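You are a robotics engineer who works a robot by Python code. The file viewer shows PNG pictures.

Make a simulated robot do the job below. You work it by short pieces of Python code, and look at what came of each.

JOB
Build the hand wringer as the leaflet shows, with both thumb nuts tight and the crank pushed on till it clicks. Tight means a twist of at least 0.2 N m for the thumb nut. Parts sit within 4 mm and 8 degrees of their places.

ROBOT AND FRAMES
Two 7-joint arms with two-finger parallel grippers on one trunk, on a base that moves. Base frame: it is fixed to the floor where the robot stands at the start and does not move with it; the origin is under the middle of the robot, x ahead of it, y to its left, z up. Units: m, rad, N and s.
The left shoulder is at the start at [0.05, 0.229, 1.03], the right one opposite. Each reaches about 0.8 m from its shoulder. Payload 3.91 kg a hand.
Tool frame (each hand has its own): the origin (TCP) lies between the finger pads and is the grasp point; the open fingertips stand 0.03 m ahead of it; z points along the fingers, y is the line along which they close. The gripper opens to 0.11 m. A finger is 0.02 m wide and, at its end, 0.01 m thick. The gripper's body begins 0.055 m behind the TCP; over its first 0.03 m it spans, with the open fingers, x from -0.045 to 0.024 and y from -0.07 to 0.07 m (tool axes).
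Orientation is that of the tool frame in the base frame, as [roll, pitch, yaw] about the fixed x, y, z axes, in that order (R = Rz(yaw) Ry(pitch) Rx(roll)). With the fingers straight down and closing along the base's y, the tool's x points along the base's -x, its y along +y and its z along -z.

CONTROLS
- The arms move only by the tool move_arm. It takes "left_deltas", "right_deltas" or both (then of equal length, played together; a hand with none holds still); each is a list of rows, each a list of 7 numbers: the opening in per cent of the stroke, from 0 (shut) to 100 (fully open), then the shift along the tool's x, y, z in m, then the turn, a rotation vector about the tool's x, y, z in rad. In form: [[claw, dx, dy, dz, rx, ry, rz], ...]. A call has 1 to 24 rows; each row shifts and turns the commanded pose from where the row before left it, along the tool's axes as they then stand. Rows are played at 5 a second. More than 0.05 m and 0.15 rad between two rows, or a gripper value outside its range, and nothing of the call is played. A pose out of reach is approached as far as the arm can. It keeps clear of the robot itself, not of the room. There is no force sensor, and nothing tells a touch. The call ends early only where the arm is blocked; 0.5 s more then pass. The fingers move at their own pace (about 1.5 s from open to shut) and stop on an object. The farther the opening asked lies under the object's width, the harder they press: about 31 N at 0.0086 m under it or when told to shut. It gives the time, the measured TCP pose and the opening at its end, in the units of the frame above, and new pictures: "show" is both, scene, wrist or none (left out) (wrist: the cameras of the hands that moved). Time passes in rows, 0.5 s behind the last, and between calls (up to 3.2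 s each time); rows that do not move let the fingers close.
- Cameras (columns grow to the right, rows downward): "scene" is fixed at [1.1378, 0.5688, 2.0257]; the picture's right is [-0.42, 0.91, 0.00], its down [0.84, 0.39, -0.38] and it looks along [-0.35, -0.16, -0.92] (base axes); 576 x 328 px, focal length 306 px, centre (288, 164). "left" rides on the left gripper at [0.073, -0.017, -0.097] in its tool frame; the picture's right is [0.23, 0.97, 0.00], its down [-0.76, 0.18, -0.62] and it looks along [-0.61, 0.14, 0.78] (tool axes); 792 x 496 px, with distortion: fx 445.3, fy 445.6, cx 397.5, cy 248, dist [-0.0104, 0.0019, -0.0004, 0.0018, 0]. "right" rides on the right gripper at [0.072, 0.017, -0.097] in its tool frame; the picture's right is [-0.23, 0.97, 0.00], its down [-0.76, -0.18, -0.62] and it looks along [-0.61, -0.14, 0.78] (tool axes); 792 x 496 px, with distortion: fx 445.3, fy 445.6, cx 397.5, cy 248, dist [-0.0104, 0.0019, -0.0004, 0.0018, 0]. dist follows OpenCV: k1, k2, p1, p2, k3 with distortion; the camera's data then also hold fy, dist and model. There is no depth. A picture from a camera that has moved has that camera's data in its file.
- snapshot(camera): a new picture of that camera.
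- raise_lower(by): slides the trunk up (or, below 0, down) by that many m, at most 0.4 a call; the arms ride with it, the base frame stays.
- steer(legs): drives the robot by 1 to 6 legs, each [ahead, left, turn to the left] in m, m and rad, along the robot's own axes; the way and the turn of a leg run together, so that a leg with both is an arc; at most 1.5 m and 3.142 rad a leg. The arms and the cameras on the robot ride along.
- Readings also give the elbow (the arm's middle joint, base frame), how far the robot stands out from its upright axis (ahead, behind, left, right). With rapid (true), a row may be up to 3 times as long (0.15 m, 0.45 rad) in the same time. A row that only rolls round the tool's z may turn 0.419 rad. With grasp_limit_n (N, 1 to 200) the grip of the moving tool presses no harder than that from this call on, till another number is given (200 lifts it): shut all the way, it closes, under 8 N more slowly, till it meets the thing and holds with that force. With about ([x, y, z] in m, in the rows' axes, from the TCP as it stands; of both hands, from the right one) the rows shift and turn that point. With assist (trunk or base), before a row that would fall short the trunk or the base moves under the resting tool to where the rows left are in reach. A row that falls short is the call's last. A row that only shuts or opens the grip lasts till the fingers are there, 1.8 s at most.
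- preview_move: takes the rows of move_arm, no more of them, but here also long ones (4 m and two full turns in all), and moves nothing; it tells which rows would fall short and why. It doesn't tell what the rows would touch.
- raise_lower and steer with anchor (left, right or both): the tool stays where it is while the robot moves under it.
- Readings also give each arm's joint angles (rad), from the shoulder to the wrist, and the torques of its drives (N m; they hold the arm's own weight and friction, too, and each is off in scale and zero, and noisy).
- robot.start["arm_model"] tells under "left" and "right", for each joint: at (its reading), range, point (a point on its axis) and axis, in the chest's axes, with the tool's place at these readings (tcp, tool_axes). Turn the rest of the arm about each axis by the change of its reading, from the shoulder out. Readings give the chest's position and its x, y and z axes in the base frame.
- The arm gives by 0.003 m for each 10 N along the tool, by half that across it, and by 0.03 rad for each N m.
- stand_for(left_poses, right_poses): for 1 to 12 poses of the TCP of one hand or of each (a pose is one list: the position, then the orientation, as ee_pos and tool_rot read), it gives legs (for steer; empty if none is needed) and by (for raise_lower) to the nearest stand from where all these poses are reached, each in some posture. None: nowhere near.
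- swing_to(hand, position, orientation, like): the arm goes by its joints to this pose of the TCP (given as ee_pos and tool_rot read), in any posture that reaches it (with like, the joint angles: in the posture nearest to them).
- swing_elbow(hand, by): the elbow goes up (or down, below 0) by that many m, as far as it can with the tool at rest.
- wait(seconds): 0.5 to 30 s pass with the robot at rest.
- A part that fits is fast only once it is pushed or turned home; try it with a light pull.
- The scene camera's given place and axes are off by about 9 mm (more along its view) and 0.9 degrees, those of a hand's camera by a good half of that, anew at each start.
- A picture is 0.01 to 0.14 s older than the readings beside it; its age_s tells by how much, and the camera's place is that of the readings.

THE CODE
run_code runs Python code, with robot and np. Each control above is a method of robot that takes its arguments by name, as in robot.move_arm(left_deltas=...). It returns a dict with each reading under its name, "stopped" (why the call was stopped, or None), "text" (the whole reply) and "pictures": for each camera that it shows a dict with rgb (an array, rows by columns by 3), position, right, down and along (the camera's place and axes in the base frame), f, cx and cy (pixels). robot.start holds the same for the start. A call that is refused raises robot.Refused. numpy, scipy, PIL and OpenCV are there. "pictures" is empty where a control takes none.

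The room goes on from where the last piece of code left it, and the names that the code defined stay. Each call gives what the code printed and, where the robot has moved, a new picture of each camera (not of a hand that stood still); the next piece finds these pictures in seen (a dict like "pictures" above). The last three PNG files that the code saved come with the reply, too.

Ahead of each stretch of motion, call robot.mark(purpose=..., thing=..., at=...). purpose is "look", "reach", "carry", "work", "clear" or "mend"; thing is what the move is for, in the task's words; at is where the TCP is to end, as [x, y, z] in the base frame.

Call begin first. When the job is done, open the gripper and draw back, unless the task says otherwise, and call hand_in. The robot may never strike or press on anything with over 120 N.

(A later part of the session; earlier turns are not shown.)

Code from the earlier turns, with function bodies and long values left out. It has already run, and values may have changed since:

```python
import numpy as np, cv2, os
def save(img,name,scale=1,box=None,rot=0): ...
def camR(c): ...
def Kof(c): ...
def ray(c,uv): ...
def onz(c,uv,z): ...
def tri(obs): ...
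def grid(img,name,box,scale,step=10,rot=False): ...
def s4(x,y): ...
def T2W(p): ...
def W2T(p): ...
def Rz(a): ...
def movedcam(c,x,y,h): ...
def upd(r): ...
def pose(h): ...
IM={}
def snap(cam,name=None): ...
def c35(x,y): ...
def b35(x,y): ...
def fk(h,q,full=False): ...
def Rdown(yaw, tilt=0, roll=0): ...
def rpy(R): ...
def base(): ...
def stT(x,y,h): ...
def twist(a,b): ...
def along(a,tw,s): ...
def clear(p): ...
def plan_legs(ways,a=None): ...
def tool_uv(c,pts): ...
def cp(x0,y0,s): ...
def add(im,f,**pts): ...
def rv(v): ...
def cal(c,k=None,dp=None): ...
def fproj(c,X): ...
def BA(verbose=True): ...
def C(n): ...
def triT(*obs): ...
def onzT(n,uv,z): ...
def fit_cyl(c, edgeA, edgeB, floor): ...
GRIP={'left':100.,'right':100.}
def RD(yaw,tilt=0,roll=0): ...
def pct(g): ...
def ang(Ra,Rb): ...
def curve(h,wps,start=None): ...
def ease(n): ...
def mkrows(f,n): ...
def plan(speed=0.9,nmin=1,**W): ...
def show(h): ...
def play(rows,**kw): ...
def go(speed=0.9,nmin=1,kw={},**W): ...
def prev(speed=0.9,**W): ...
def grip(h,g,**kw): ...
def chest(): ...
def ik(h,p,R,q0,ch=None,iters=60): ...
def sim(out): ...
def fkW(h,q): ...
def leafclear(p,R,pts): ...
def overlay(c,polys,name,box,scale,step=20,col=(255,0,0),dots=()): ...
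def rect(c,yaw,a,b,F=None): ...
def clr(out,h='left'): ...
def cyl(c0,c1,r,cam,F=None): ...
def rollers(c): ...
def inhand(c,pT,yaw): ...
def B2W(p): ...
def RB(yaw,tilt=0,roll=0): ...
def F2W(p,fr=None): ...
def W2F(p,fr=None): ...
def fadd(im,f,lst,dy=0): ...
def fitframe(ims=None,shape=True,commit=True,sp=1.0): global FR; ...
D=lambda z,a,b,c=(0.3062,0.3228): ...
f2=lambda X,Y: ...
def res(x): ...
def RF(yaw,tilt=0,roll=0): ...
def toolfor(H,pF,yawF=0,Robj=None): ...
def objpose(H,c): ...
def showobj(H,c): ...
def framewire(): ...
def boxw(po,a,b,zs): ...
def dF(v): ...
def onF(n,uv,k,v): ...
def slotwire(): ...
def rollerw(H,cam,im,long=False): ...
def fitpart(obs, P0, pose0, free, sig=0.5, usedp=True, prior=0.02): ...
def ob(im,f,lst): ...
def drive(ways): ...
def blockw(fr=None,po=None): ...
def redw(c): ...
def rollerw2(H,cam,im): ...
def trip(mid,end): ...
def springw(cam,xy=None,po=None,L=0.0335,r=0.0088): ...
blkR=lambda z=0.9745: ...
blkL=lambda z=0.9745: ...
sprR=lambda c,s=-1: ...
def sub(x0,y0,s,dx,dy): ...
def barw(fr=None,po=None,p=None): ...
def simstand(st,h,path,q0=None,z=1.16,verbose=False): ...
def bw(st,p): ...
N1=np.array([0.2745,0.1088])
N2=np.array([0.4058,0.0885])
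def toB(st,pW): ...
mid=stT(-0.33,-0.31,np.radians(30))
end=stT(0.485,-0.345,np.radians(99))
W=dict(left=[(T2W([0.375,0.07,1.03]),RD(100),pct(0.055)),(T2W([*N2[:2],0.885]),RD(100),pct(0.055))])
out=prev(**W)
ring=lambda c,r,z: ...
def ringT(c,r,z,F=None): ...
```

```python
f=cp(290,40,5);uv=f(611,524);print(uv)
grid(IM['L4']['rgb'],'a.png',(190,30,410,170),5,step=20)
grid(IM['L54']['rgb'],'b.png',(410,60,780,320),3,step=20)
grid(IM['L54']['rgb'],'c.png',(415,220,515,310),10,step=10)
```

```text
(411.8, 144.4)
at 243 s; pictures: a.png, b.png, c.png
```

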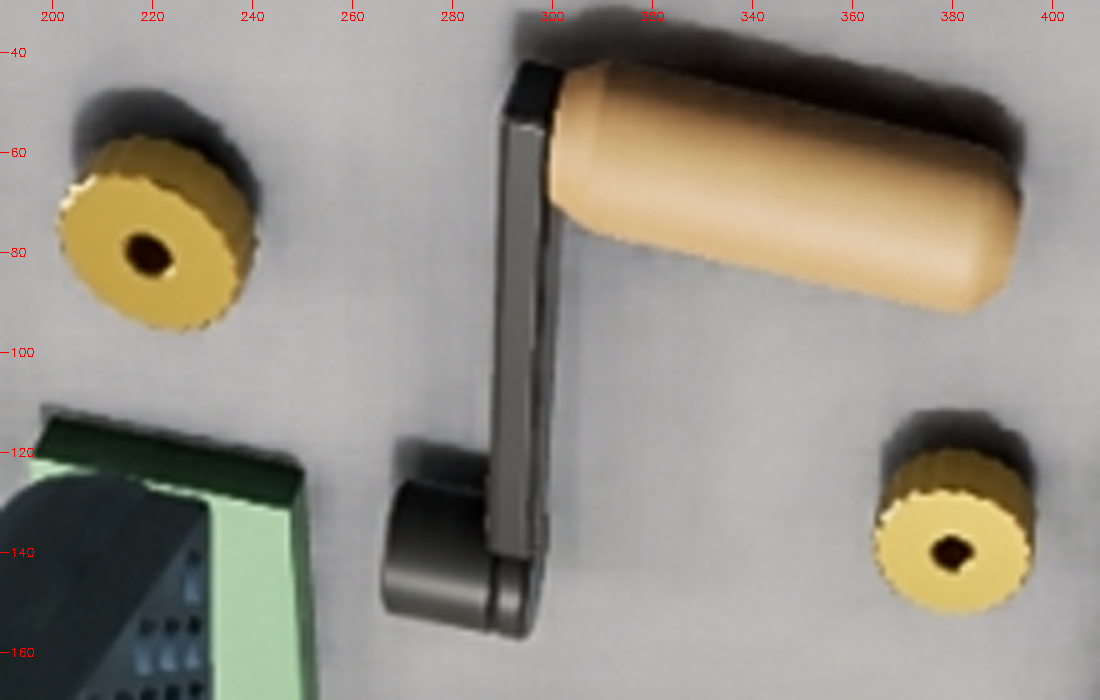

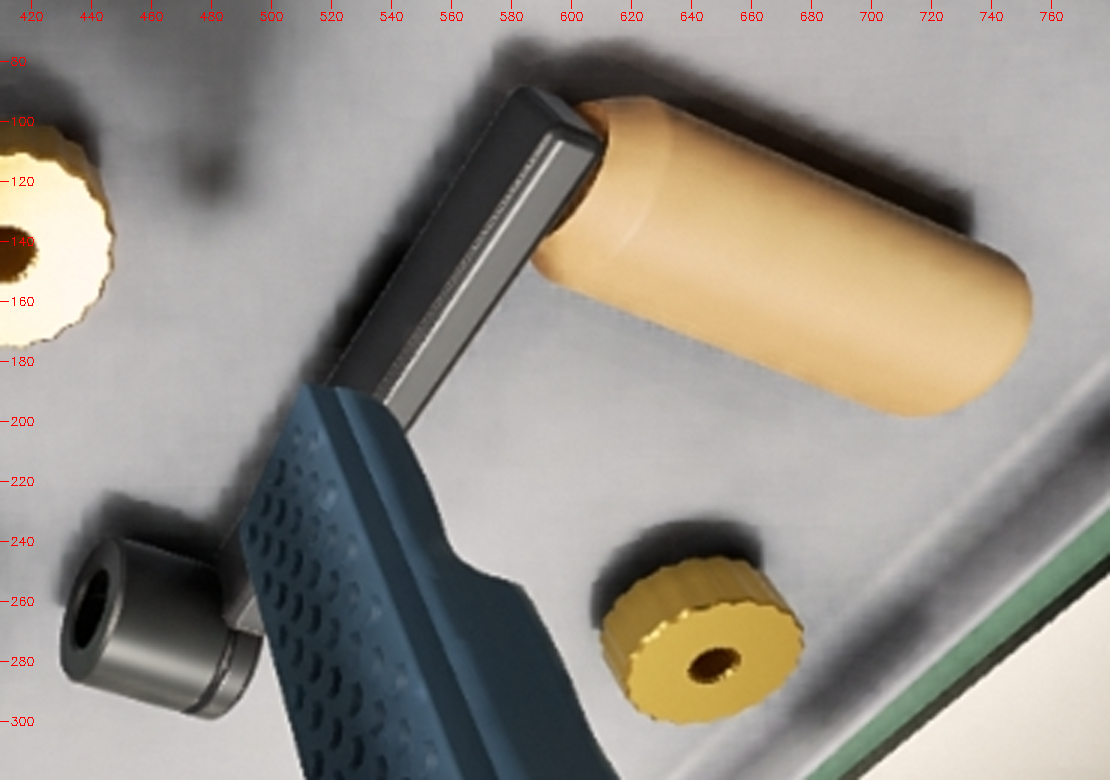

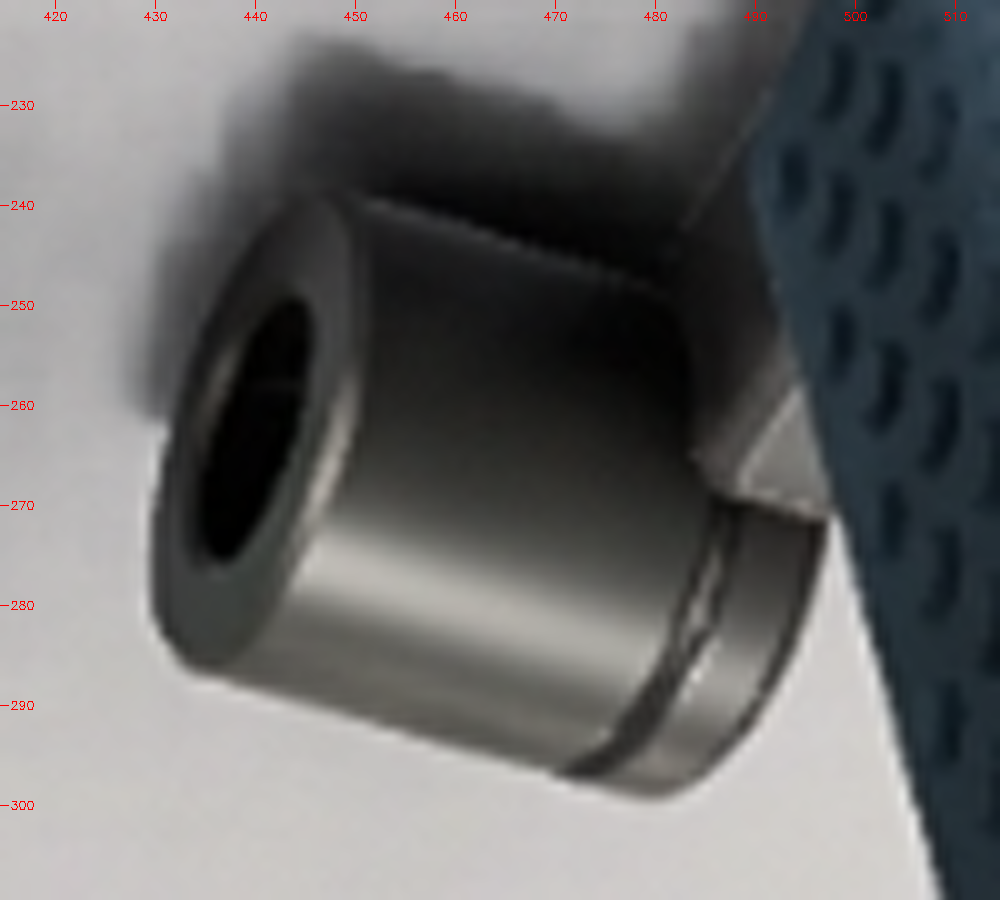

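```python
a=cp(190,30,5);b=cp(410,60,3)
print(triT(('L4',a(149,255)),('L54',(411.8,144.4))))
print(triT(('L4',a(952,552)),('L54',b(714,665))))
for z in (0.817,0.8187,0.821): print(z,onzT('L54',(411.8,144.4),z),onzT('L54',b(714,665),z))
print(N1,N2)
# head diameter
print(np.linalg.norm(onzT('L54',f(430,505),.8187)-onzT('L54',f(792,505),.8187)))
```

```text
(array([0.4054, 0.0879, 0.8196]), array([0., 0.]))
(array([0.2743, 0.1086, 0.8193]), array([0.0001, 0.0001]))
0.817 [0.4048 0.089  0.817 ] [0.2717 0.11   0.817 ]
0.8187 [0.4052 0.0883 0.8187] [0.2735 0.109  0.8187]
0.821 [0.4057 0.0873 0.821 ] [0.276  0.1078 0.821 ]
[0.2745 0.1088] [0.4058 0.0885]
0.027047923169724576
at 243 s; pictures: none, as the robot has not moved
```

```python
N2=np.array([0.4054,0.0879]);N1=np.array([0.2743,0.1086]);NZ=0.8195
robot.mark(purpose='reach',thing='thumb nut',at=list(T2W([*N2,0.8372])))
go(speed=0.5,left=[(T2W([*N2,0.8372]),RD(100),pct(0.042))])
snap('left','L55')
grip('left',0)
snap('left','L56')
overlay('L55',[ringT(N2,.0135,NZ),ringT(N2,.0037,NZ)],'a.png',(290,80,510,260),4)
overlay('L56',[ringT(N2,.0135,NZ),ringT(N2,.0037,NZ)],'b.png',(290,80,510,260),4)
```

```text
left T [0.4054 0.0876 0.8365] z [-0.003  0.003 -1.   ] x [ 0.176 -0.984 -0.004] gap 0.042 elbowT [ 0.152 -0.038  1.132] q [1.492, 0.227, -1.899, 1.527, 1.501, -1.223, 1.36] tq [12.69, 0.36, 5.56, 0.41, -0.02, 0.22, 0.02]
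left T [0.4053 0.0876 0.8363] z [-0.001  0.004 -1.   ] x [ 0.176 -0.984 -0.004] gap 0.0259 elbowT [ 0.152 -0.038  1.132] q [1.492, 0.227, -1.899, 1.527, 1.501, -1.223, 1.36] tq [13.27, -0.13, 5.82, 0.16, 0.01, 0.15, -0.03]
at 245 s; pictures: scene, left, a.png, b.png
```

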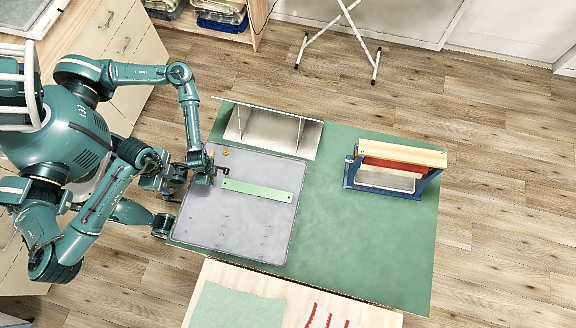

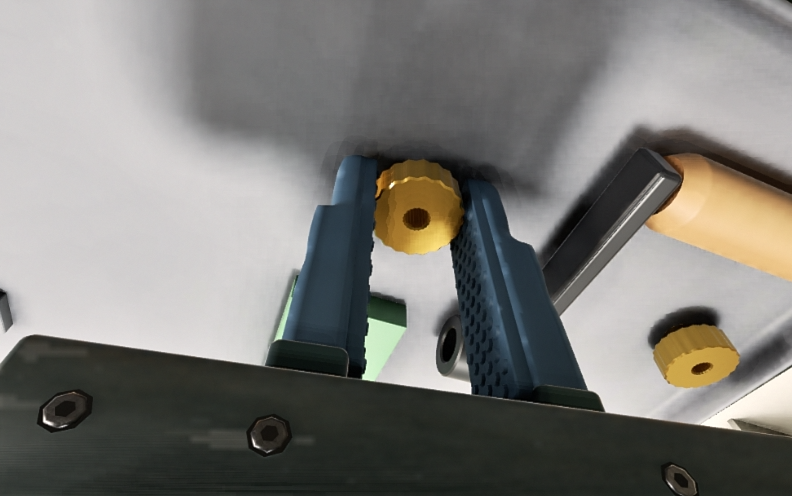

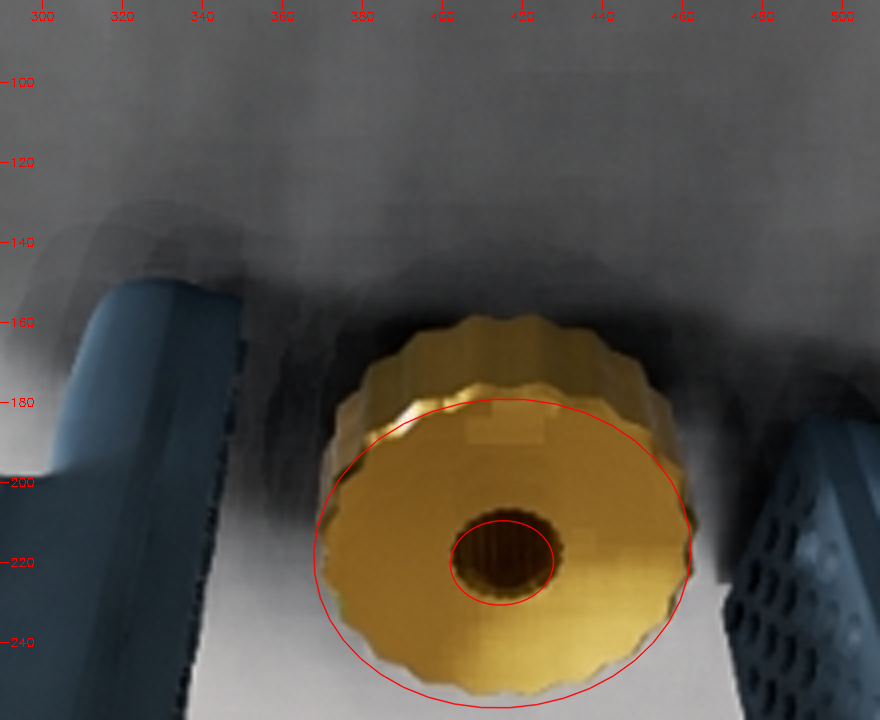

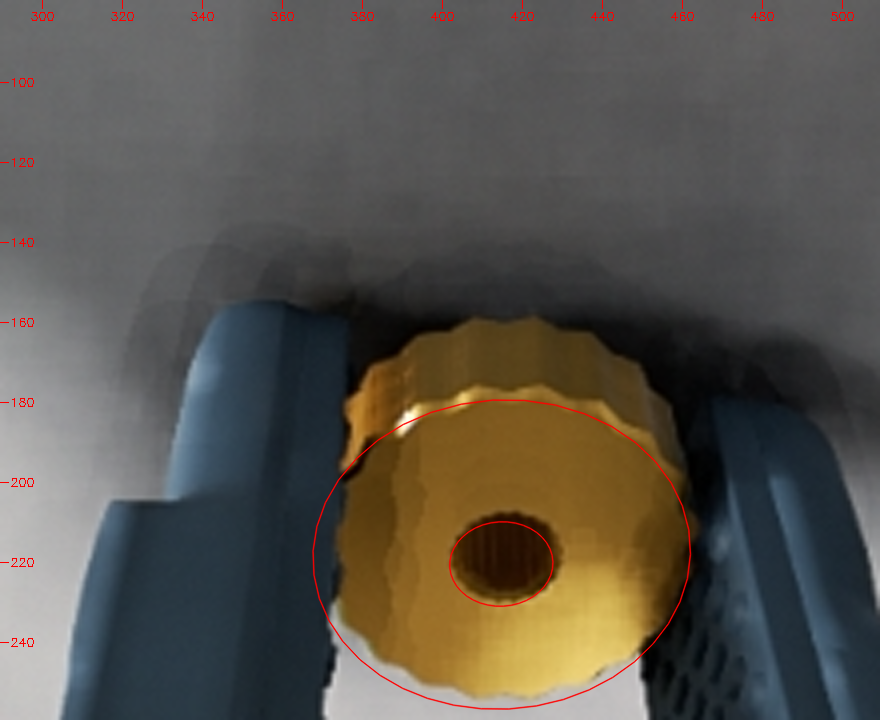

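```python
uvL=cp(290,80,4)(506,557)
HNL=inhand('L56',onzT('L56',uvL,NZ),0);print(HNL[0])
pL,RL=pose('left')
WL=[(pL+[0,0,0.04],RL,0),(T2W([0.33,0.04,1.08]),RB(0),0),(B2W([0.39,0.27,1.18]),RB(0),0)]
WR=[(T2W([0.47,0.10,1.13]),RD(102),pct(0.055)),(T2W([0.32,0.108,1.0]),RD(104),pct(0.055)),(T2W([*N1,0.885]),RD(105),pct(0.05))]
o1=prev(left=WL);sim(o1);print(clr(o1,'left'))
o2=prev(right=WR+[(T2W([*N1,0.837]),RD(105),pct(0.05))]);sim(o2);print(clr(o2,'right'))
```

```text
[0.0005 0.     0.0168]
12 rows: every row is in reach
left 0 tcp [0.405 0.088 0.836] wr [0.406 0.087 1.026] el [ 0.152 -0.038  1.13 ] q [ 1.49  0.23 -1.9   1.53  1.5  -1.22  1.36] 0.0
left 3 tcp [0.395 0.08  0.946] wr [0.395 0.079 1.136] el [ 0.128 -0.047  1.189] q [ 1.68  0.31 -1.78  1.67  1.66 -1.39  1.36] 0.0
left 6 tcp [0.341 0.045 1.065] wr [0.341 0.045 1.255] el [ 0.072 -0.09   1.246] q [ 1.89  0.52 -1.65  1.84  1.86 -1.58  1.32] 0.0
left 9 tcp [0.253 0.017 1.143] wr [0.253 0.017 1.333] el [ 0.015 -0.153  1.264] q [ 2.03  0.78 -1.56  1.89  1.99 -1.78  1.16] 0.0
left 12 tcp [ 0.158 -0.001  1.18 ] wr [ 0.158 -0.001  1.37 ] el [-0.024 -0.211  1.253] q [ 2.1   1.   -1.54  1.84  1.99 -1.94  0.93] 0.0
[0.045 0.052 0.069 0.087 0.11  0.126 0.112 0.094 0.08  0.081 0.101 0.126 0.122]
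11 rows: right hand would fall short: row 4, 5, 6, 7, 8, 9, 10, 11 (row 4: the arm would meet the other arm; short by 0.037 m and 0.0 rad; the last pose is in reach with the trunk moved by -0.2 m; with assist the robot looks for a place from which the rows are in reach)
right 0 tcp [0.535 0.084 1.17 ] wr [0.535 0.084 1.36 ] el [ 0.813 -0.012  1.296] q [ 2.1   0.56 -1.61  1.68  2.04 -1.75  1.15] 0.0
right 3 tcp [0.439 0.104 1.108] wr [0.439 0.104 1.298] el [0.726 0.02  1.276] q [ 1.97  0.28 -1.66  1.5   1.95 -1.62  1.13] 0.0
right 6 tcp [0.331 0.108 1.016] wr [0.331 0.108 1.206] el [0.62  0.026 1.226] q [ 1.8  -0.06 -1.75  1.19  1.85 -1.48  1.12] 0.0
right 9 tcp [0.274 0.109 0.89 ] wr [0.275 0.109 1.08 ] el [0.548 0.004 1.147] q [ 1.54 -0.3  -1.87  0.84  1.75 -1.34  1.01] 0.0001
right 11 tcp [0.274 0.109 0.837] wr [0.274 0.109 1.027] el [ 0.538 -0.006  1.114] q [ 1.43 -0.35 -1.93  0.74  1.71 -1.27  0.97] 0.0
[0.313 0.291 0.248 0.207 0.167 0.131 0.091 0.064 0.059 0.055 0.054 0.058]
at 245 s; pictures: scene
```

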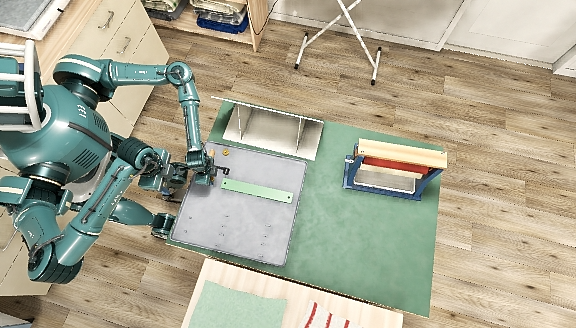

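```python
def stagger(**K):
    # K: hand -> (rows, delay)
    n=max(len(r)+d for r,d in K.values());out={}
    for h,(r,d) in K.items():
        z0=[float(GRIP[h]),0,0,0,0,0,0];z1=[r[-1][0],0,0,0,0,0,0]
        out[h]=[z0]*d+r+[z1]*(n-d-len(r))
    return out
o2=plan(0.9,right=WR)
rows=stagger(left=(o1['left'][0],0),right=(o2['right'][0],8))
print(len(rows['left']),robot.preview_move(left_deltas=rows['left'],right_deltas=rows['right'])['text'])
QL=o1['left'][1];QR=o2['right'][1]
for i in range(len(rows['left'])+1):
    a=QL[min(i,len(QL)-1)][0];b=QR[min(max(i-8,0),len(QR)-1)][0];print(i,W2T(a).round(3),W2T(b).round(3),np.linalg.norm((a-b)[:2]).round(3))
```

```text
18 every row is in reach
0 [0.405 0.088 0.836] [0.535 0.084 1.17 ] 0.13
1 [0.405 0.088 0.858] [0.535 0.084 1.17 ] 0.13
2 [0.404 0.086 0.901] [0.535 0.084 1.17 ] 0.132
3 [0.395 0.08  0.946] [0.535 0.084 1.17 ] 0.14
4 [0.38  0.07  0.989] [0.535 0.084 1.17 ] 0.156
5 [0.361 0.057 1.03 ] [0.535 0.084 1.17 ] 0.176
6 [0.341 0.045 1.065] [0.535 0.084 1.17 ] 0.199
7 [0.318 0.035 1.094] [0.535 0.084 1.17 ] 0.223
8 [0.289 0.026 1.12 ] [0.535 0.084 1.17 ] 0.253
9 [0.253 0.017 1.143] [0.516 0.09  1.159] 0.273
10 [0.211 0.009 1.162] [0.477 0.099 1.135] 0.281
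11 [0.177 0.002 1.175] [0.439 0.104 1.108] 0.281
12 [ 0.158 -0.001  1.18 ] [0.4   0.107 1.08 ] 0.265
13 [ 0.158 -0.001  1.18 ] [0.363 0.107 1.05 ] 0.232
14 [ 0.158 -0.001  1.18 ] [0.332 0.108 1.017] 0.205
15 [ 0.158 -0.001  1.18 ] [0.309 0.108 0.98 ] 0.187
16 [ 0.158 -0.001  1.18 ] [0.29  0.109 0.938] 0.172
17 [ 0.158 -0.001  1.18 ] [0.279 0.109 0.904] 0.164
18 [ 0.158 -0.001  1.18 ] [0.274 0.109 0.885] 0.16
at 245 s; pictures: scene
```

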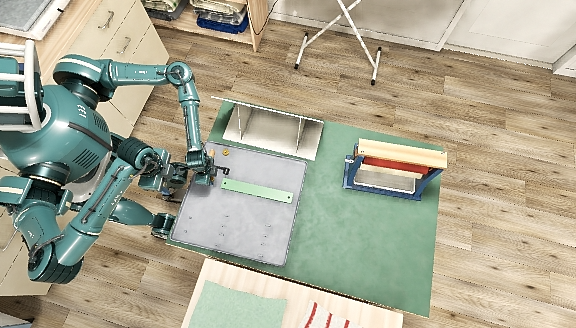

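```python
robot.mark(purpose='reach',thing='second thumb nut (first one carried in the left hand)',at=list(T2W([*N1,0.885])))
play(rows)
snap('right','R57');snap('left','L57')
overlay('R57',[ringT(N1,.0135,NZ),ringT(N1,.0037,NZ)],'a.png',(280,50,500,230),4)
grid(IM['L57']['rgb'],'b.png',(290,80,510,260),4,step=20)
```

```text
left T [ 0.158  -0.001   1.1778] z [ 0.003 -0.002 -1.   ] x [ 0.15  -0.989  0.002] gap 0.0259 elbowT [-0.023 -0.216  1.261] q [2.152, 1.005, -1.616, 1.845, 2.007, -1.904, 0.916] tq [8.95, -3.2, 5.54, -1.95, 0.07, 0.16, -0.04]
right T [0.2736 0.1088 0.8838] z [-0.001  0.001 -1.   ] x [ 0.258 -0.966 -0.001] gap 0.0509 elbowT [ 0.547 -0.001  1.143] q [1.522, -0.311, -1.866, 0.826, 1.73, -1.333, 1.009] tq [14.0, 0.16, 3.92, -0.87, -0.08, -0.02, -0.04]
at 249 s; pictures: scene, right, left, a.png, b.png
```

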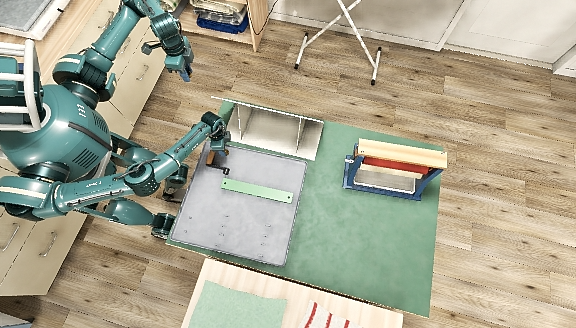

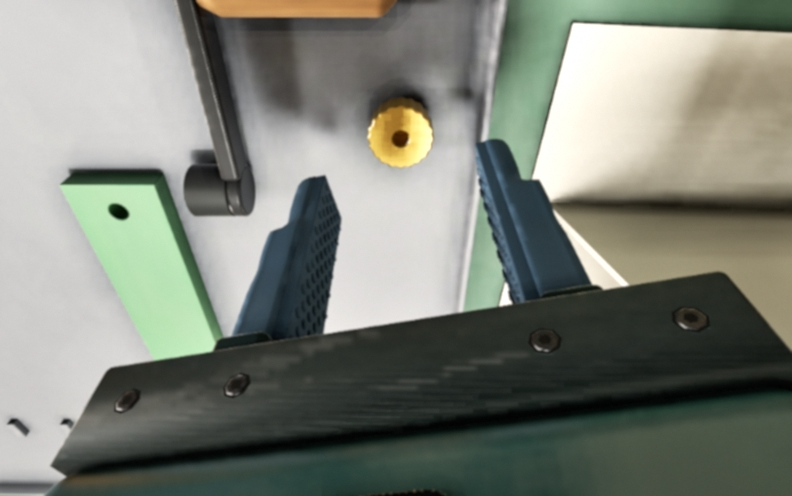

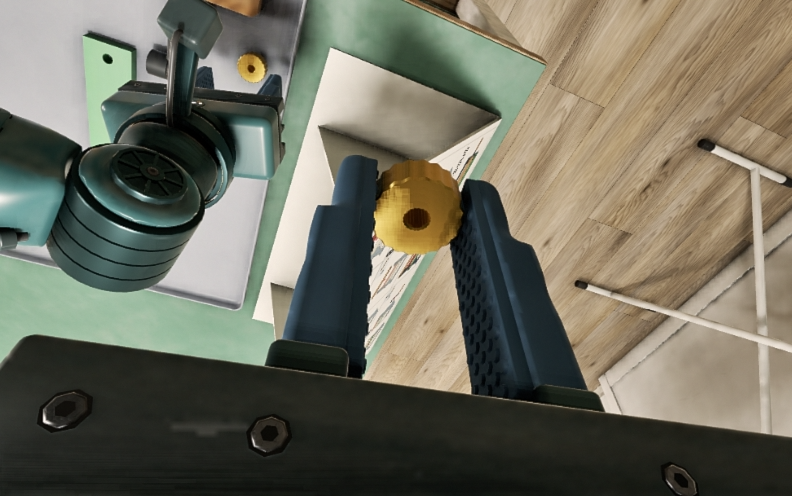

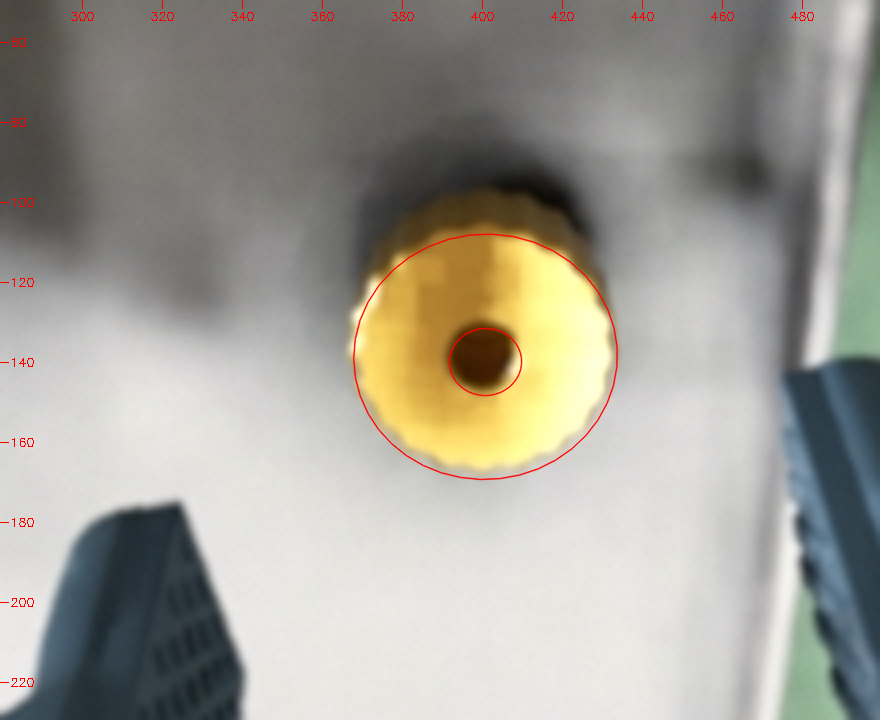

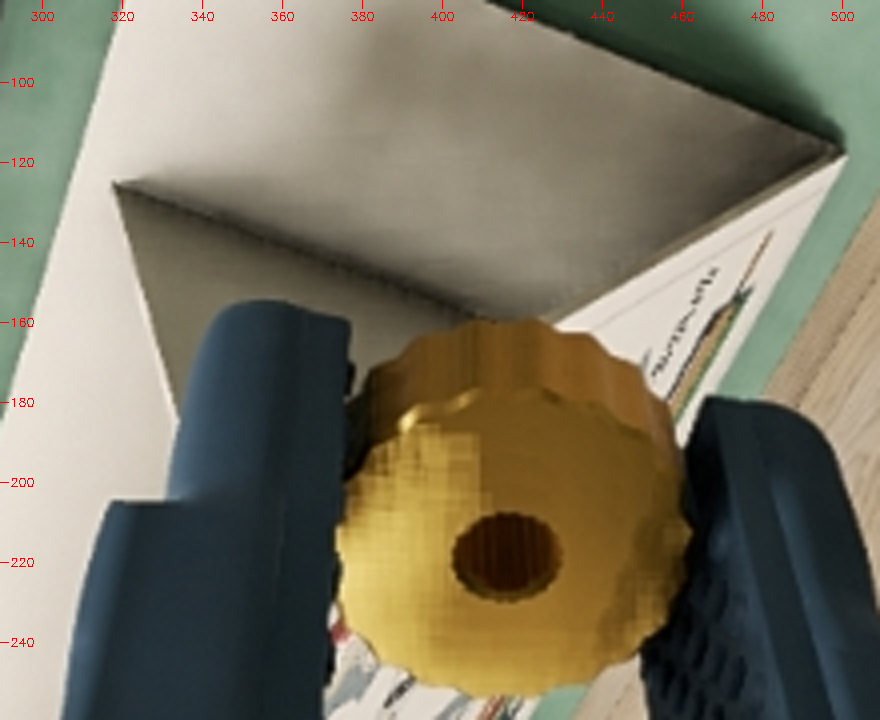

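```python
n1=onzT('R57',cp(280,50,4)(482,356),NZ);print(n1, onzT('R57',(472,150),0.803),onzT('R57',(478,150),0.811))
robot.mark(purpose='reach',thing='second thumb nut',at=list(T2W([*n1[:2],0.8372])))
go(speed=0.5,right=[(T2W([*n1[:2],0.86]),RD(105),pct(0.039)),(T2W([*n1[:2],0.8372]),RD(105),pct(0.039))])
grip('right',0)
snap('right','R58')
overlay('R58',[ringT(n1,.0135,NZ),ringT(n1,.0037,NZ)],'b.png',(290,80,510,260),4)
```

```text
[0.2746 0.108  0.8195] [0.2411 0.1202 0.803 ] [0.2401 0.1162 0.811 ]
right T [0.2749 0.1086 0.8377] z [-0.003  0.    -1.   ] x [ 0.258 -0.966 -0.001] gap 0.0386 elbowT [ 0.54  -0.003  1.115] q [1.421, -0.337, -1.897, 0.749, 1.677, -1.278, 0.977] tq [13.92, -0.98, 3.63, 0.51, -0.04, 0.02, 0.06]
right T [0.2745 0.1084 0.8385] z [-0.001  0.001 -1.   ] x [ 0.258 -0.966 -0.001] gap 0.0255 elbowT [ 0.544 -0.004  1.114] q [1.422, -0.335, -1.897, 0.752, 1.676, -1.278, 0.979] tq [13.97, -1.38, 3.42, -0.19, 0.11, -0.07, 0.01]
at 251 s; pictures: scene, right, b.png
```

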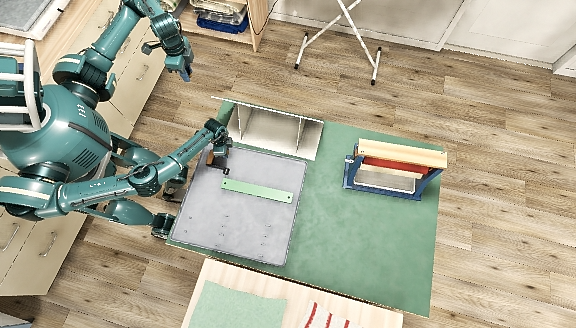

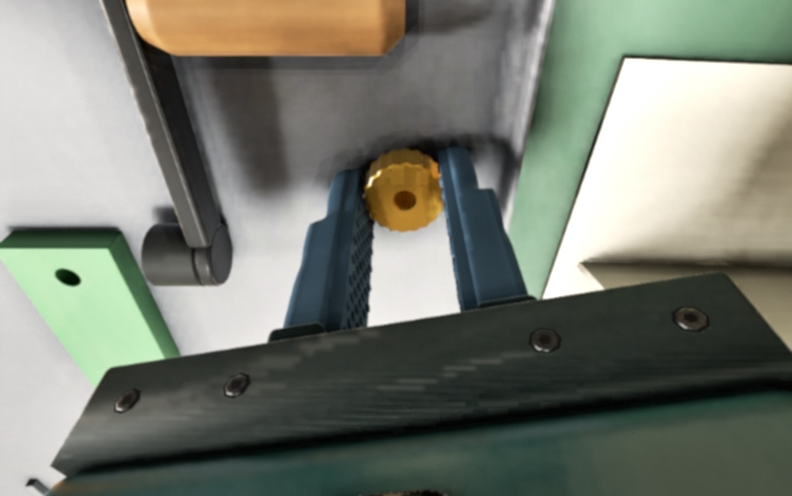

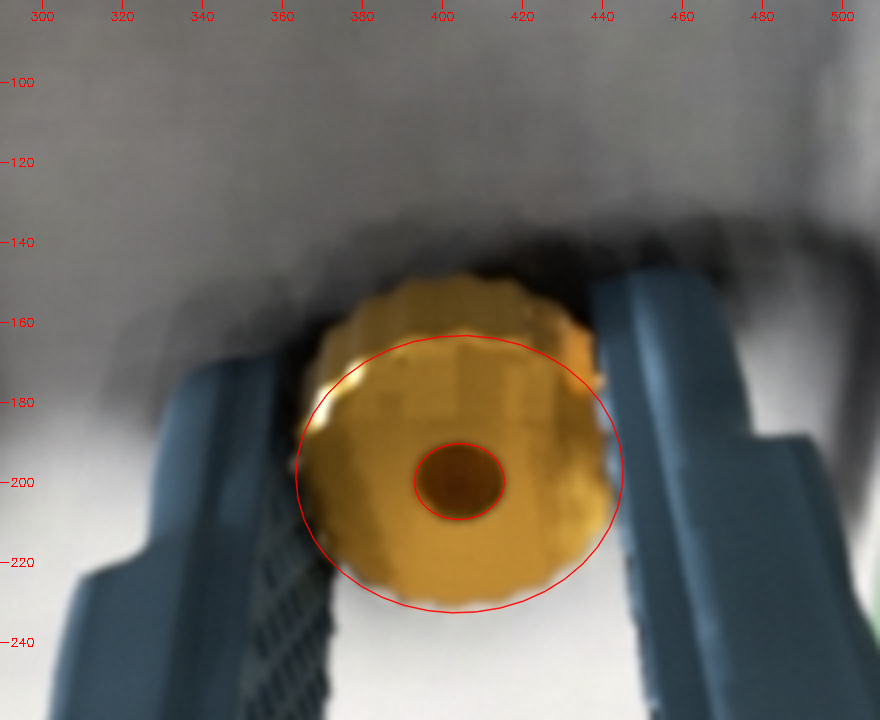

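```python
uvR=cp(290,80,4)(460,481)
HNR=inhand('R58',onzT('R58',uvR,NZ),0);print(HNR[0])
pR,RR=pose('right')
WR=[(pR+[0,0,0.035],RR,0),(T2W([0.34,0.105,1.0]),RD(130),0),(T2W([0.45,0.10,1.12]),RD(165),0),(B2W([0.44,-0.15,1.17]),RB(105),0)]
WL=[(B2W([0.43,0.17,1.17]),RB(60),0)]
o2=plan(0.9,right=WR);o1=plan(0.9,left=WL)
sim(o2);sim(o1);print(clr(o2,'right'),clr(o1,'left'))
d=len(o2['right'][0])-len(o1['left'][0])
rows=stagger(left=(o1['left'][0],d),right=(o2['right'][0],0))
print(len(rows['left']),robot.preview_move(left_deltas=rows['left'],right_deltas=rows['right'])['text'])
```

```text
[0.0005 0.0001 0.019 ]
right 0 tcp [0.275 0.108 0.838] wr [0.275 0.108 1.028] el [ 0.54  -0.005  1.112] q [ 1.42 -0.34 -1.9   0.75  1.68 -1.28  0.98] 0.0
right 3 tcp [0.3   0.107 0.944] wr [0.3   0.107 1.134] el [0.585 0.021 1.179] q [ 1.64 -0.17 -1.79  1.05  1.75 -1.41  0.86] 0.0001
right 6 tcp [0.373 0.103 1.045] wr [0.373 0.103 1.235] el [0.665 0.032 1.235] q [ 1.82  0.09 -1.67  1.36  1.83 -1.55  0.51] 0.0
right 9 tcp [0.447 0.1   1.118] wr [0.447 0.1   1.308] el [0.734 0.024 1.263] q [ 1.92  0.31 -1.56  1.52  1.9  -1.7   0.09] 0.0
right 12 tcp [0.517 0.103 1.157] wr [0.517 0.103 1.347] el [0.791 0.01  1.267] q [ 1.95  0.5  -1.48  1.6   1.92 -1.82 -0.38] 0.0
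right 15 tcp [0.566 0.109 1.17 ] wr [0.566 0.109 1.36 ] el [ 0.827 -0.002  1.26 ] q [ 1.95  0.62 -1.44  1.64  1.91 -1.89 -0.74] 0.0001
left 0 tcp [ 0.158 -0.001  1.178] wr [ 0.157 -0.     1.368] el [-0.024 -0.216  1.261] q [ 2.15  1.   -1.62  1.84  2.01 -1.91  0.92] 0.0
left 3 tcp [0.188 0.017 1.175] wr [0.188 0.017 1.365] el [-0.007 -0.194  1.275] q [ 2.16  0.9  -1.66  1.81  2.03 -1.85  1.3 ] 0.0
left 6 tcp [0.225 0.038 1.172] wr [0.225 0.038 1.362] el [ 0.017 -0.168  1.292] q [ 2.17  0.78 -1.71  1.75  2.05 -1.78  1.75] 0.0
left 9 tcp [0.251 0.053 1.17 ] wr [0.251 0.053 1.36 ] el [ 0.038 -0.151  1.303] q [ 2.18  0.68 -1.75  1.69  2.07 -1.73  2.06] 0.0
[0.058 0.054 0.06  0.069 0.078 0.105 0.14  0.178 0.217 0.254 0.289 0.322 0.341 0.359 0.371 0.377] [0.12  0.119 0.118 0.12  0.119 0.117 0.117 0.119 0.123 0.126]
15 every row is in reach
at 251 s; pictures: scene
```

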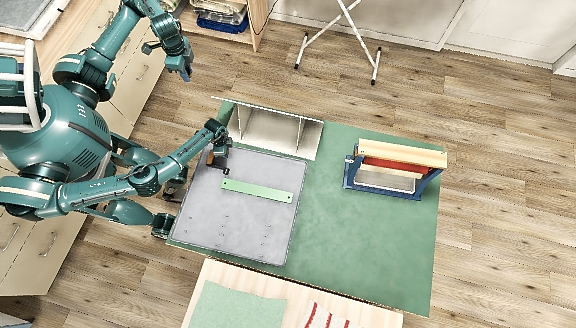

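```python
robot.mark(purpose='carry',thing='thumb nuts',at=list(F2W([0.0202,-0.1352,1.13])))
play(rows)
snap('right','R59');snap('left','L59')
mid=stT(-0.33,-0.31,np.radians(30));end=stT(-0.345,0.737,np.radians(4.3))
trip(mid,end)
snap('right','R60');snap('left','L60');show('left');show('right')
```

```text
left T [0.2503 0.0525 1.1711] z [-0.001 -0.001 -1.   ] x [ 0.927 -0.375  0.   ] gap 0.0259 elbowT [ 0.038 -0.152  1.306] q [2.178, 0.688, -1.74, 1.695, 2.061, -1.735, 2.053] tq [10.73, -0.99, 5.75, -2.36, -0.01, 0.16, -0.07]
right T [0.566  0.1102 1.1701] z [-0.002 -0.008 -1.   ] x [ 0.918  0.398 -0.005] gap 0.0255 elbowT [ 0.83  -0.004  1.274] q [1.995, 0.623, -1.517, 1.63, 1.951, -1.843, -0.768] tq [12.32, -0.89, 5.0, -1.35, -0.06, -0.09, 0.04]
leg [-0.339  0.793 -1.192] clear table/cab [0.348 0.406]
at [-0.3186 -0.2986] 27.6 clock 261.2
leg [ 0.261  1.01  -0.407] clear table/cab [0.345 0.561]
at [-0.3483  0.7414] 4.0 clock 270.3
left T [0.0705 0.9407 1.171 ] z [-0.002 -0.    -1.   ] x [-0.441 -0.898  0.001] gap 0.0259 elbowT [-0.119  1.169  1.305] q [2.178, 0.688, -1.738, 1.695, 2.061, -1.735, 2.049] tq [11.08, -1.28, 5.59, -2.35, 0.03, 0.19, -0.02]
right T [0.107  0.6218 1.1699] z [-0.008  0.002 -1.   ] x [ 0.33  -0.944 -0.004] gap 0.0255 elbowT [-0.029  0.367  1.272] q [1.993, 0.621, -1.517, 1.628, 1.95, -1.843, -0.766] tq [12.55, -0.26, 5.07, -1.35, 0.02, -0.07, 0.08]
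at 270 s; pictures: scene, right, left
```

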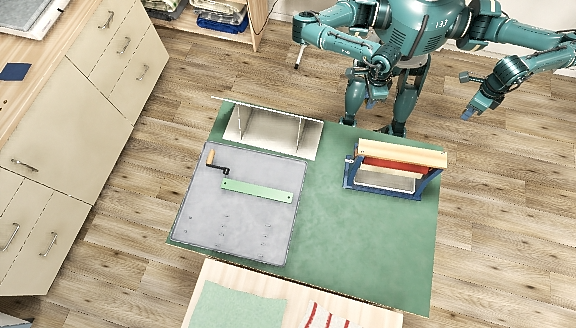

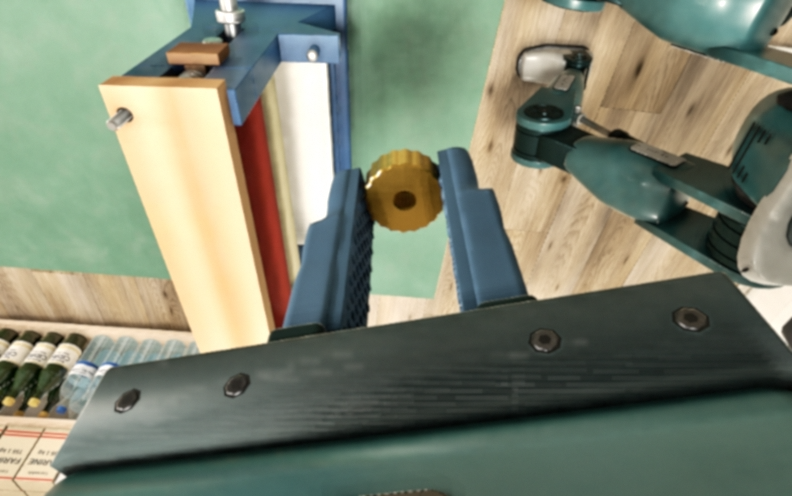

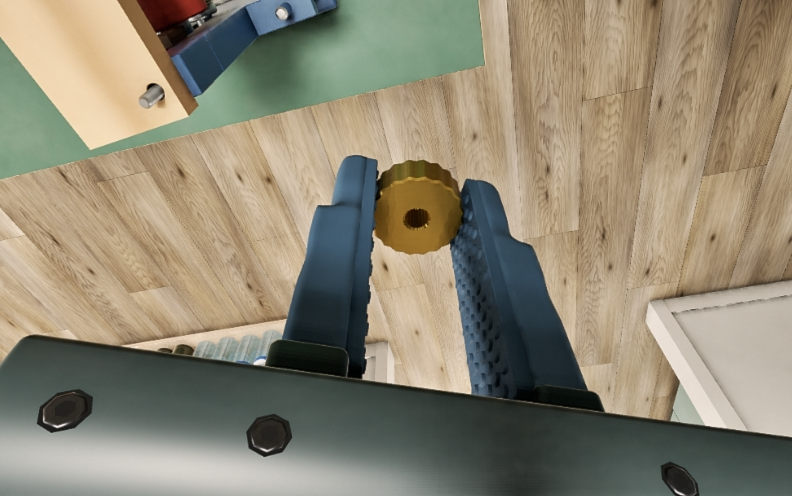

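```python
SL=np.array([-0.0202,0.1352,1.0664]);SR=np.array([0.0202,-0.1352,1.0664])
def studw(S,cam): return cyl([S[0],S[1],1.0533],S,0.003,cam,F2W)
barF=lambda z:[np.array([F2W([sx*0.0288,sy*0.15,z]) for sx,sy in((1,1),(1,-1),(-1,-1),(-1,1),(1,1))])]
overlay('L60',studw(SL,C('L60'))+barF(1.0533),'a.png',(70,30,230,160),6)
overlay('R60',studw(SR,C('R60'))+barF(1.0533),'b.png',(80,0,260,150),6)
WL=[(F2W([-0.06,0.142,1.15]),RF(105),0),(F2W([SL[0],SL[1],1.125]),RF(126),0)]
WR=[(F2W([-0.03,-0.14,1.155]),RF(160),0),(F2W([SR[0],SR[1],1.127]),RF(200),0)]
out=prev(left=WL,right=WR);sim(out)
```

```text
13 rows: every row is in reach
left 0 tcp [0.07  0.941 1.171] wr [0.071 0.941 1.361] el [-0.118  1.167  1.303] q [ 2.18  0.69 -1.74  1.7   2.06 -1.74  2.05] 0.0
left 3 tcp [0.093 0.931 1.168] wr [0.093 0.931 1.358] el [-0.106  1.151  1.308] q [ 2.17  0.62 -1.78  1.61  2.06 -1.71  2.26] 0.0
left 6 tcp [0.121 0.921 1.16 ] wr [0.121 0.921 1.35 ] el [-0.091  1.13   1.31 ] q [ 2.16  0.54 -1.83  1.49  2.06 -1.67  2.5 ] 0.0
left 9 tcp [0.152 0.915 1.148] wr [0.152 0.915 1.338] el [-0.076  1.109  1.309] q [ 2.13  0.46 -1.88  1.36  2.06 -1.64  2.72] 0.0
left 12 tcp [0.182 0.913 1.128] wr [0.182 0.913 1.318] el [-0.061  1.089  1.3  ] q [ 2.08  0.39 -1.93  1.22  2.06 -1.6   2.92] 0.0
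left 13 tcp [0.186 0.912 1.125] wr [0.186 0.912 1.315] el [-0.059  1.086  1.299] q [ 2.07  0.38 -1.94  1.2   2.06 -1.59  2.95] 0.0001
right 0 tcp [0.107 0.622 1.17 ] wr [0.108 0.621 1.36 ] el [-0.029  0.369  1.272] q [ 2.    0.62 -1.52  1.62  1.95 -1.85 -0.77] 0.0
right 3 tcp [0.143 0.628 1.167] wr [0.144 0.628 1.357] el [-0.015  0.39   1.265] q [ 1.95  0.54 -1.5   1.46  1.88 -1.86 -1.21] 0.0
right 6 tcp [0.182 0.635 1.159] wr [0.183 0.635 1.349] el [-0.001  0.415  1.257] q [ 1.9   0.46 -1.49  1.28  1.8  -1.87 -1.75] 0.0
right 9 tcp [0.216 0.64  1.147] wr [0.216 0.64  1.337] el [0.009 0.441 1.25 ] q [ 1.87  0.37 -1.5   1.1   1.74 -1.86 -2.28] 0.0
right 12 tcp [0.243 0.645 1.13 ] wr [0.243 0.645 1.32 ] el [0.016 0.464 1.241] q [ 1.83  0.3  -1.5   0.94  1.69 -1.83 -2.77] 0.0
right 13 tcp [0.247 0.646 1.127] wr [0.247 0.646 1.317] el [0.017 0.467 1.239] q [ 1.82  0.28 -1.51  0.92  1.69 -1.82 -2.84] 0.0001
at 270 s; pictures: scene, a.png, b.png
```

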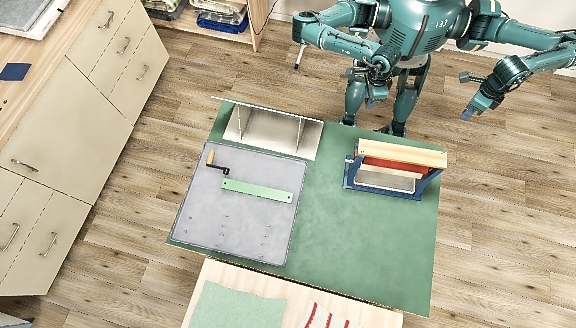

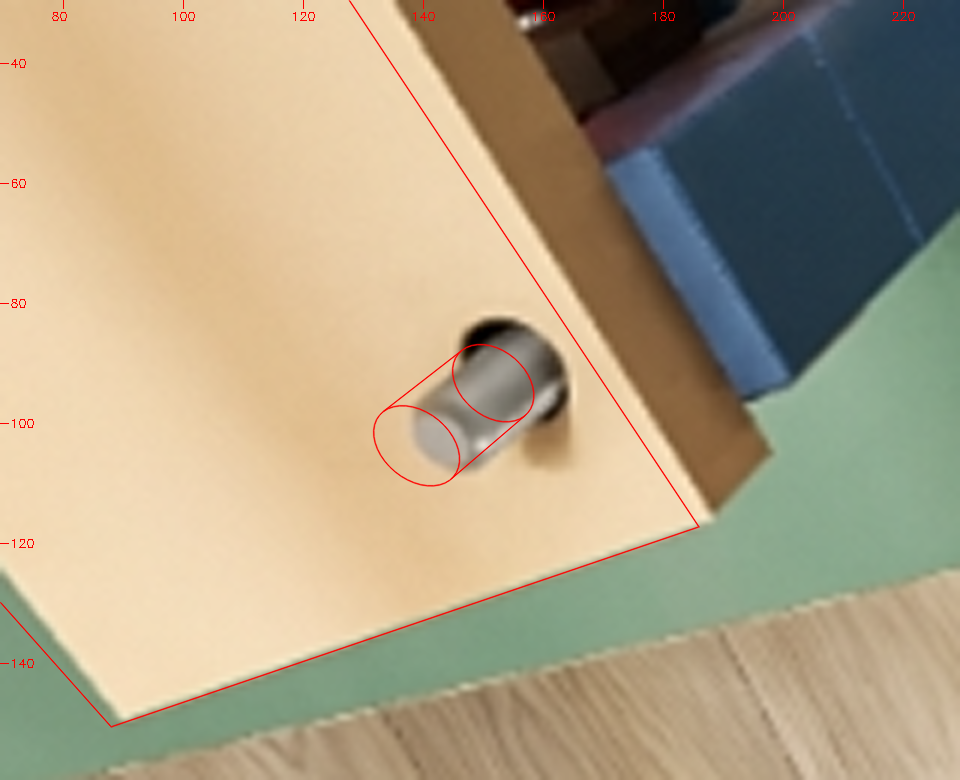

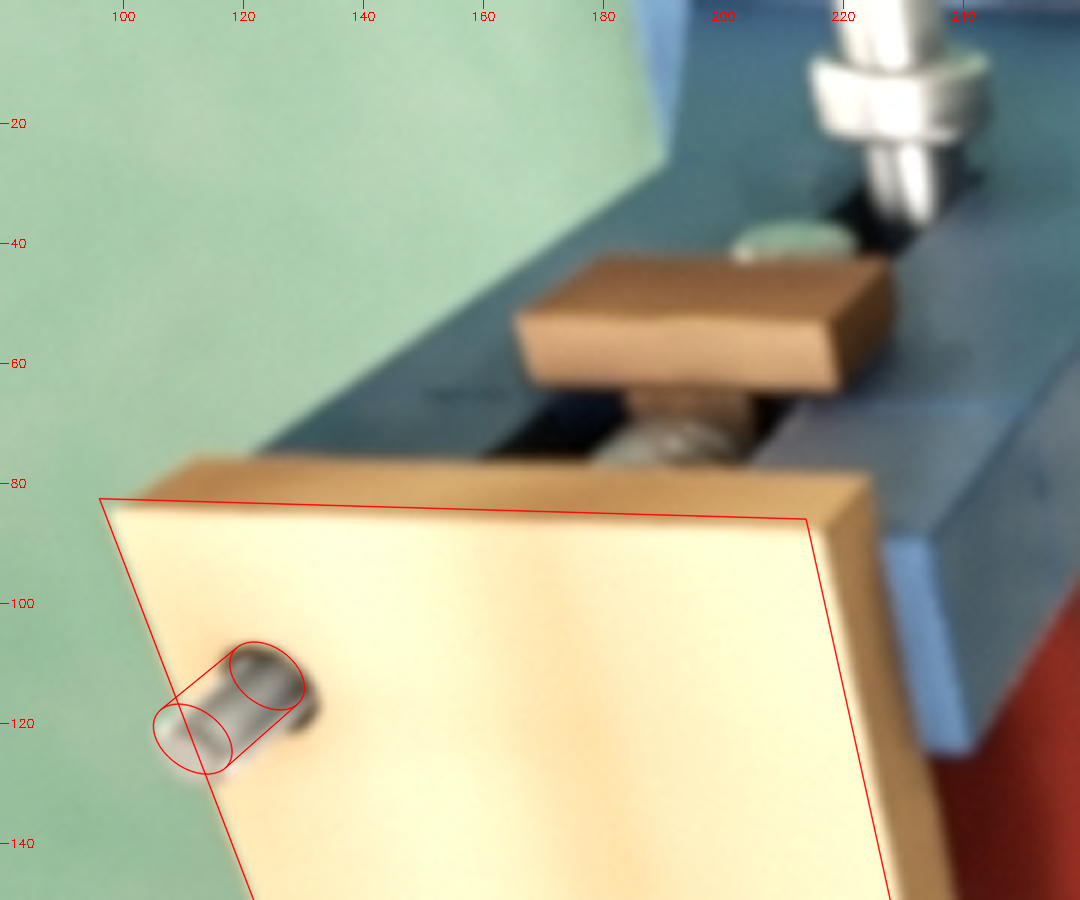

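```python
WL=[(F2W([-0.06,0.142,1.15]),RF(103),0),(F2W([SL[0]-0.0005,SL[1],1.125]),RF(122),0)]
robot.mark(purpose='carry',thing='thumb nuts',at=list(F2W([SR[0],SR[1],1.102])))
go(left=WL,right=WR)
snap('right','R61');snap('left','L61')
overlay('L61',studw(SL,C('L61'))+barF(1.0533),'a.png',(340,80,490,200),7)
overlay('R61',studw(SR,C('R61'))+barF(1.0533),'b.png',(330,70,480,190),7)
```

```text
left T [0.1865 0.9127 1.1276] z [-0.001  0.    -1.   ] x [ 0.59  -0.808 -0.001] gap 0.0259 elbowT [-0.058  1.086  1.298] q [2.059, 0.379, -1.906, 1.203, 2.039, -1.611, 2.885] tq [14.37, -0.39, 5.27, -2.17, -0.01, 0.23, -0.05]
right T [0.2444 0.6459 1.1255] z [ 0.     0.004 -1.   ] x [0.909 0.417 0.002] gap 0.0255 elbowT [0.016 0.463 1.244] q [1.834, 0.295, -1.534, 0.934, 1.712, -1.806, -2.836] tq [16.18, 0.76, 4.3, 0.03, -0.02, -0.06, 0.12]
at 273 s; pictures: scene, right, left, a.png, b.png
```

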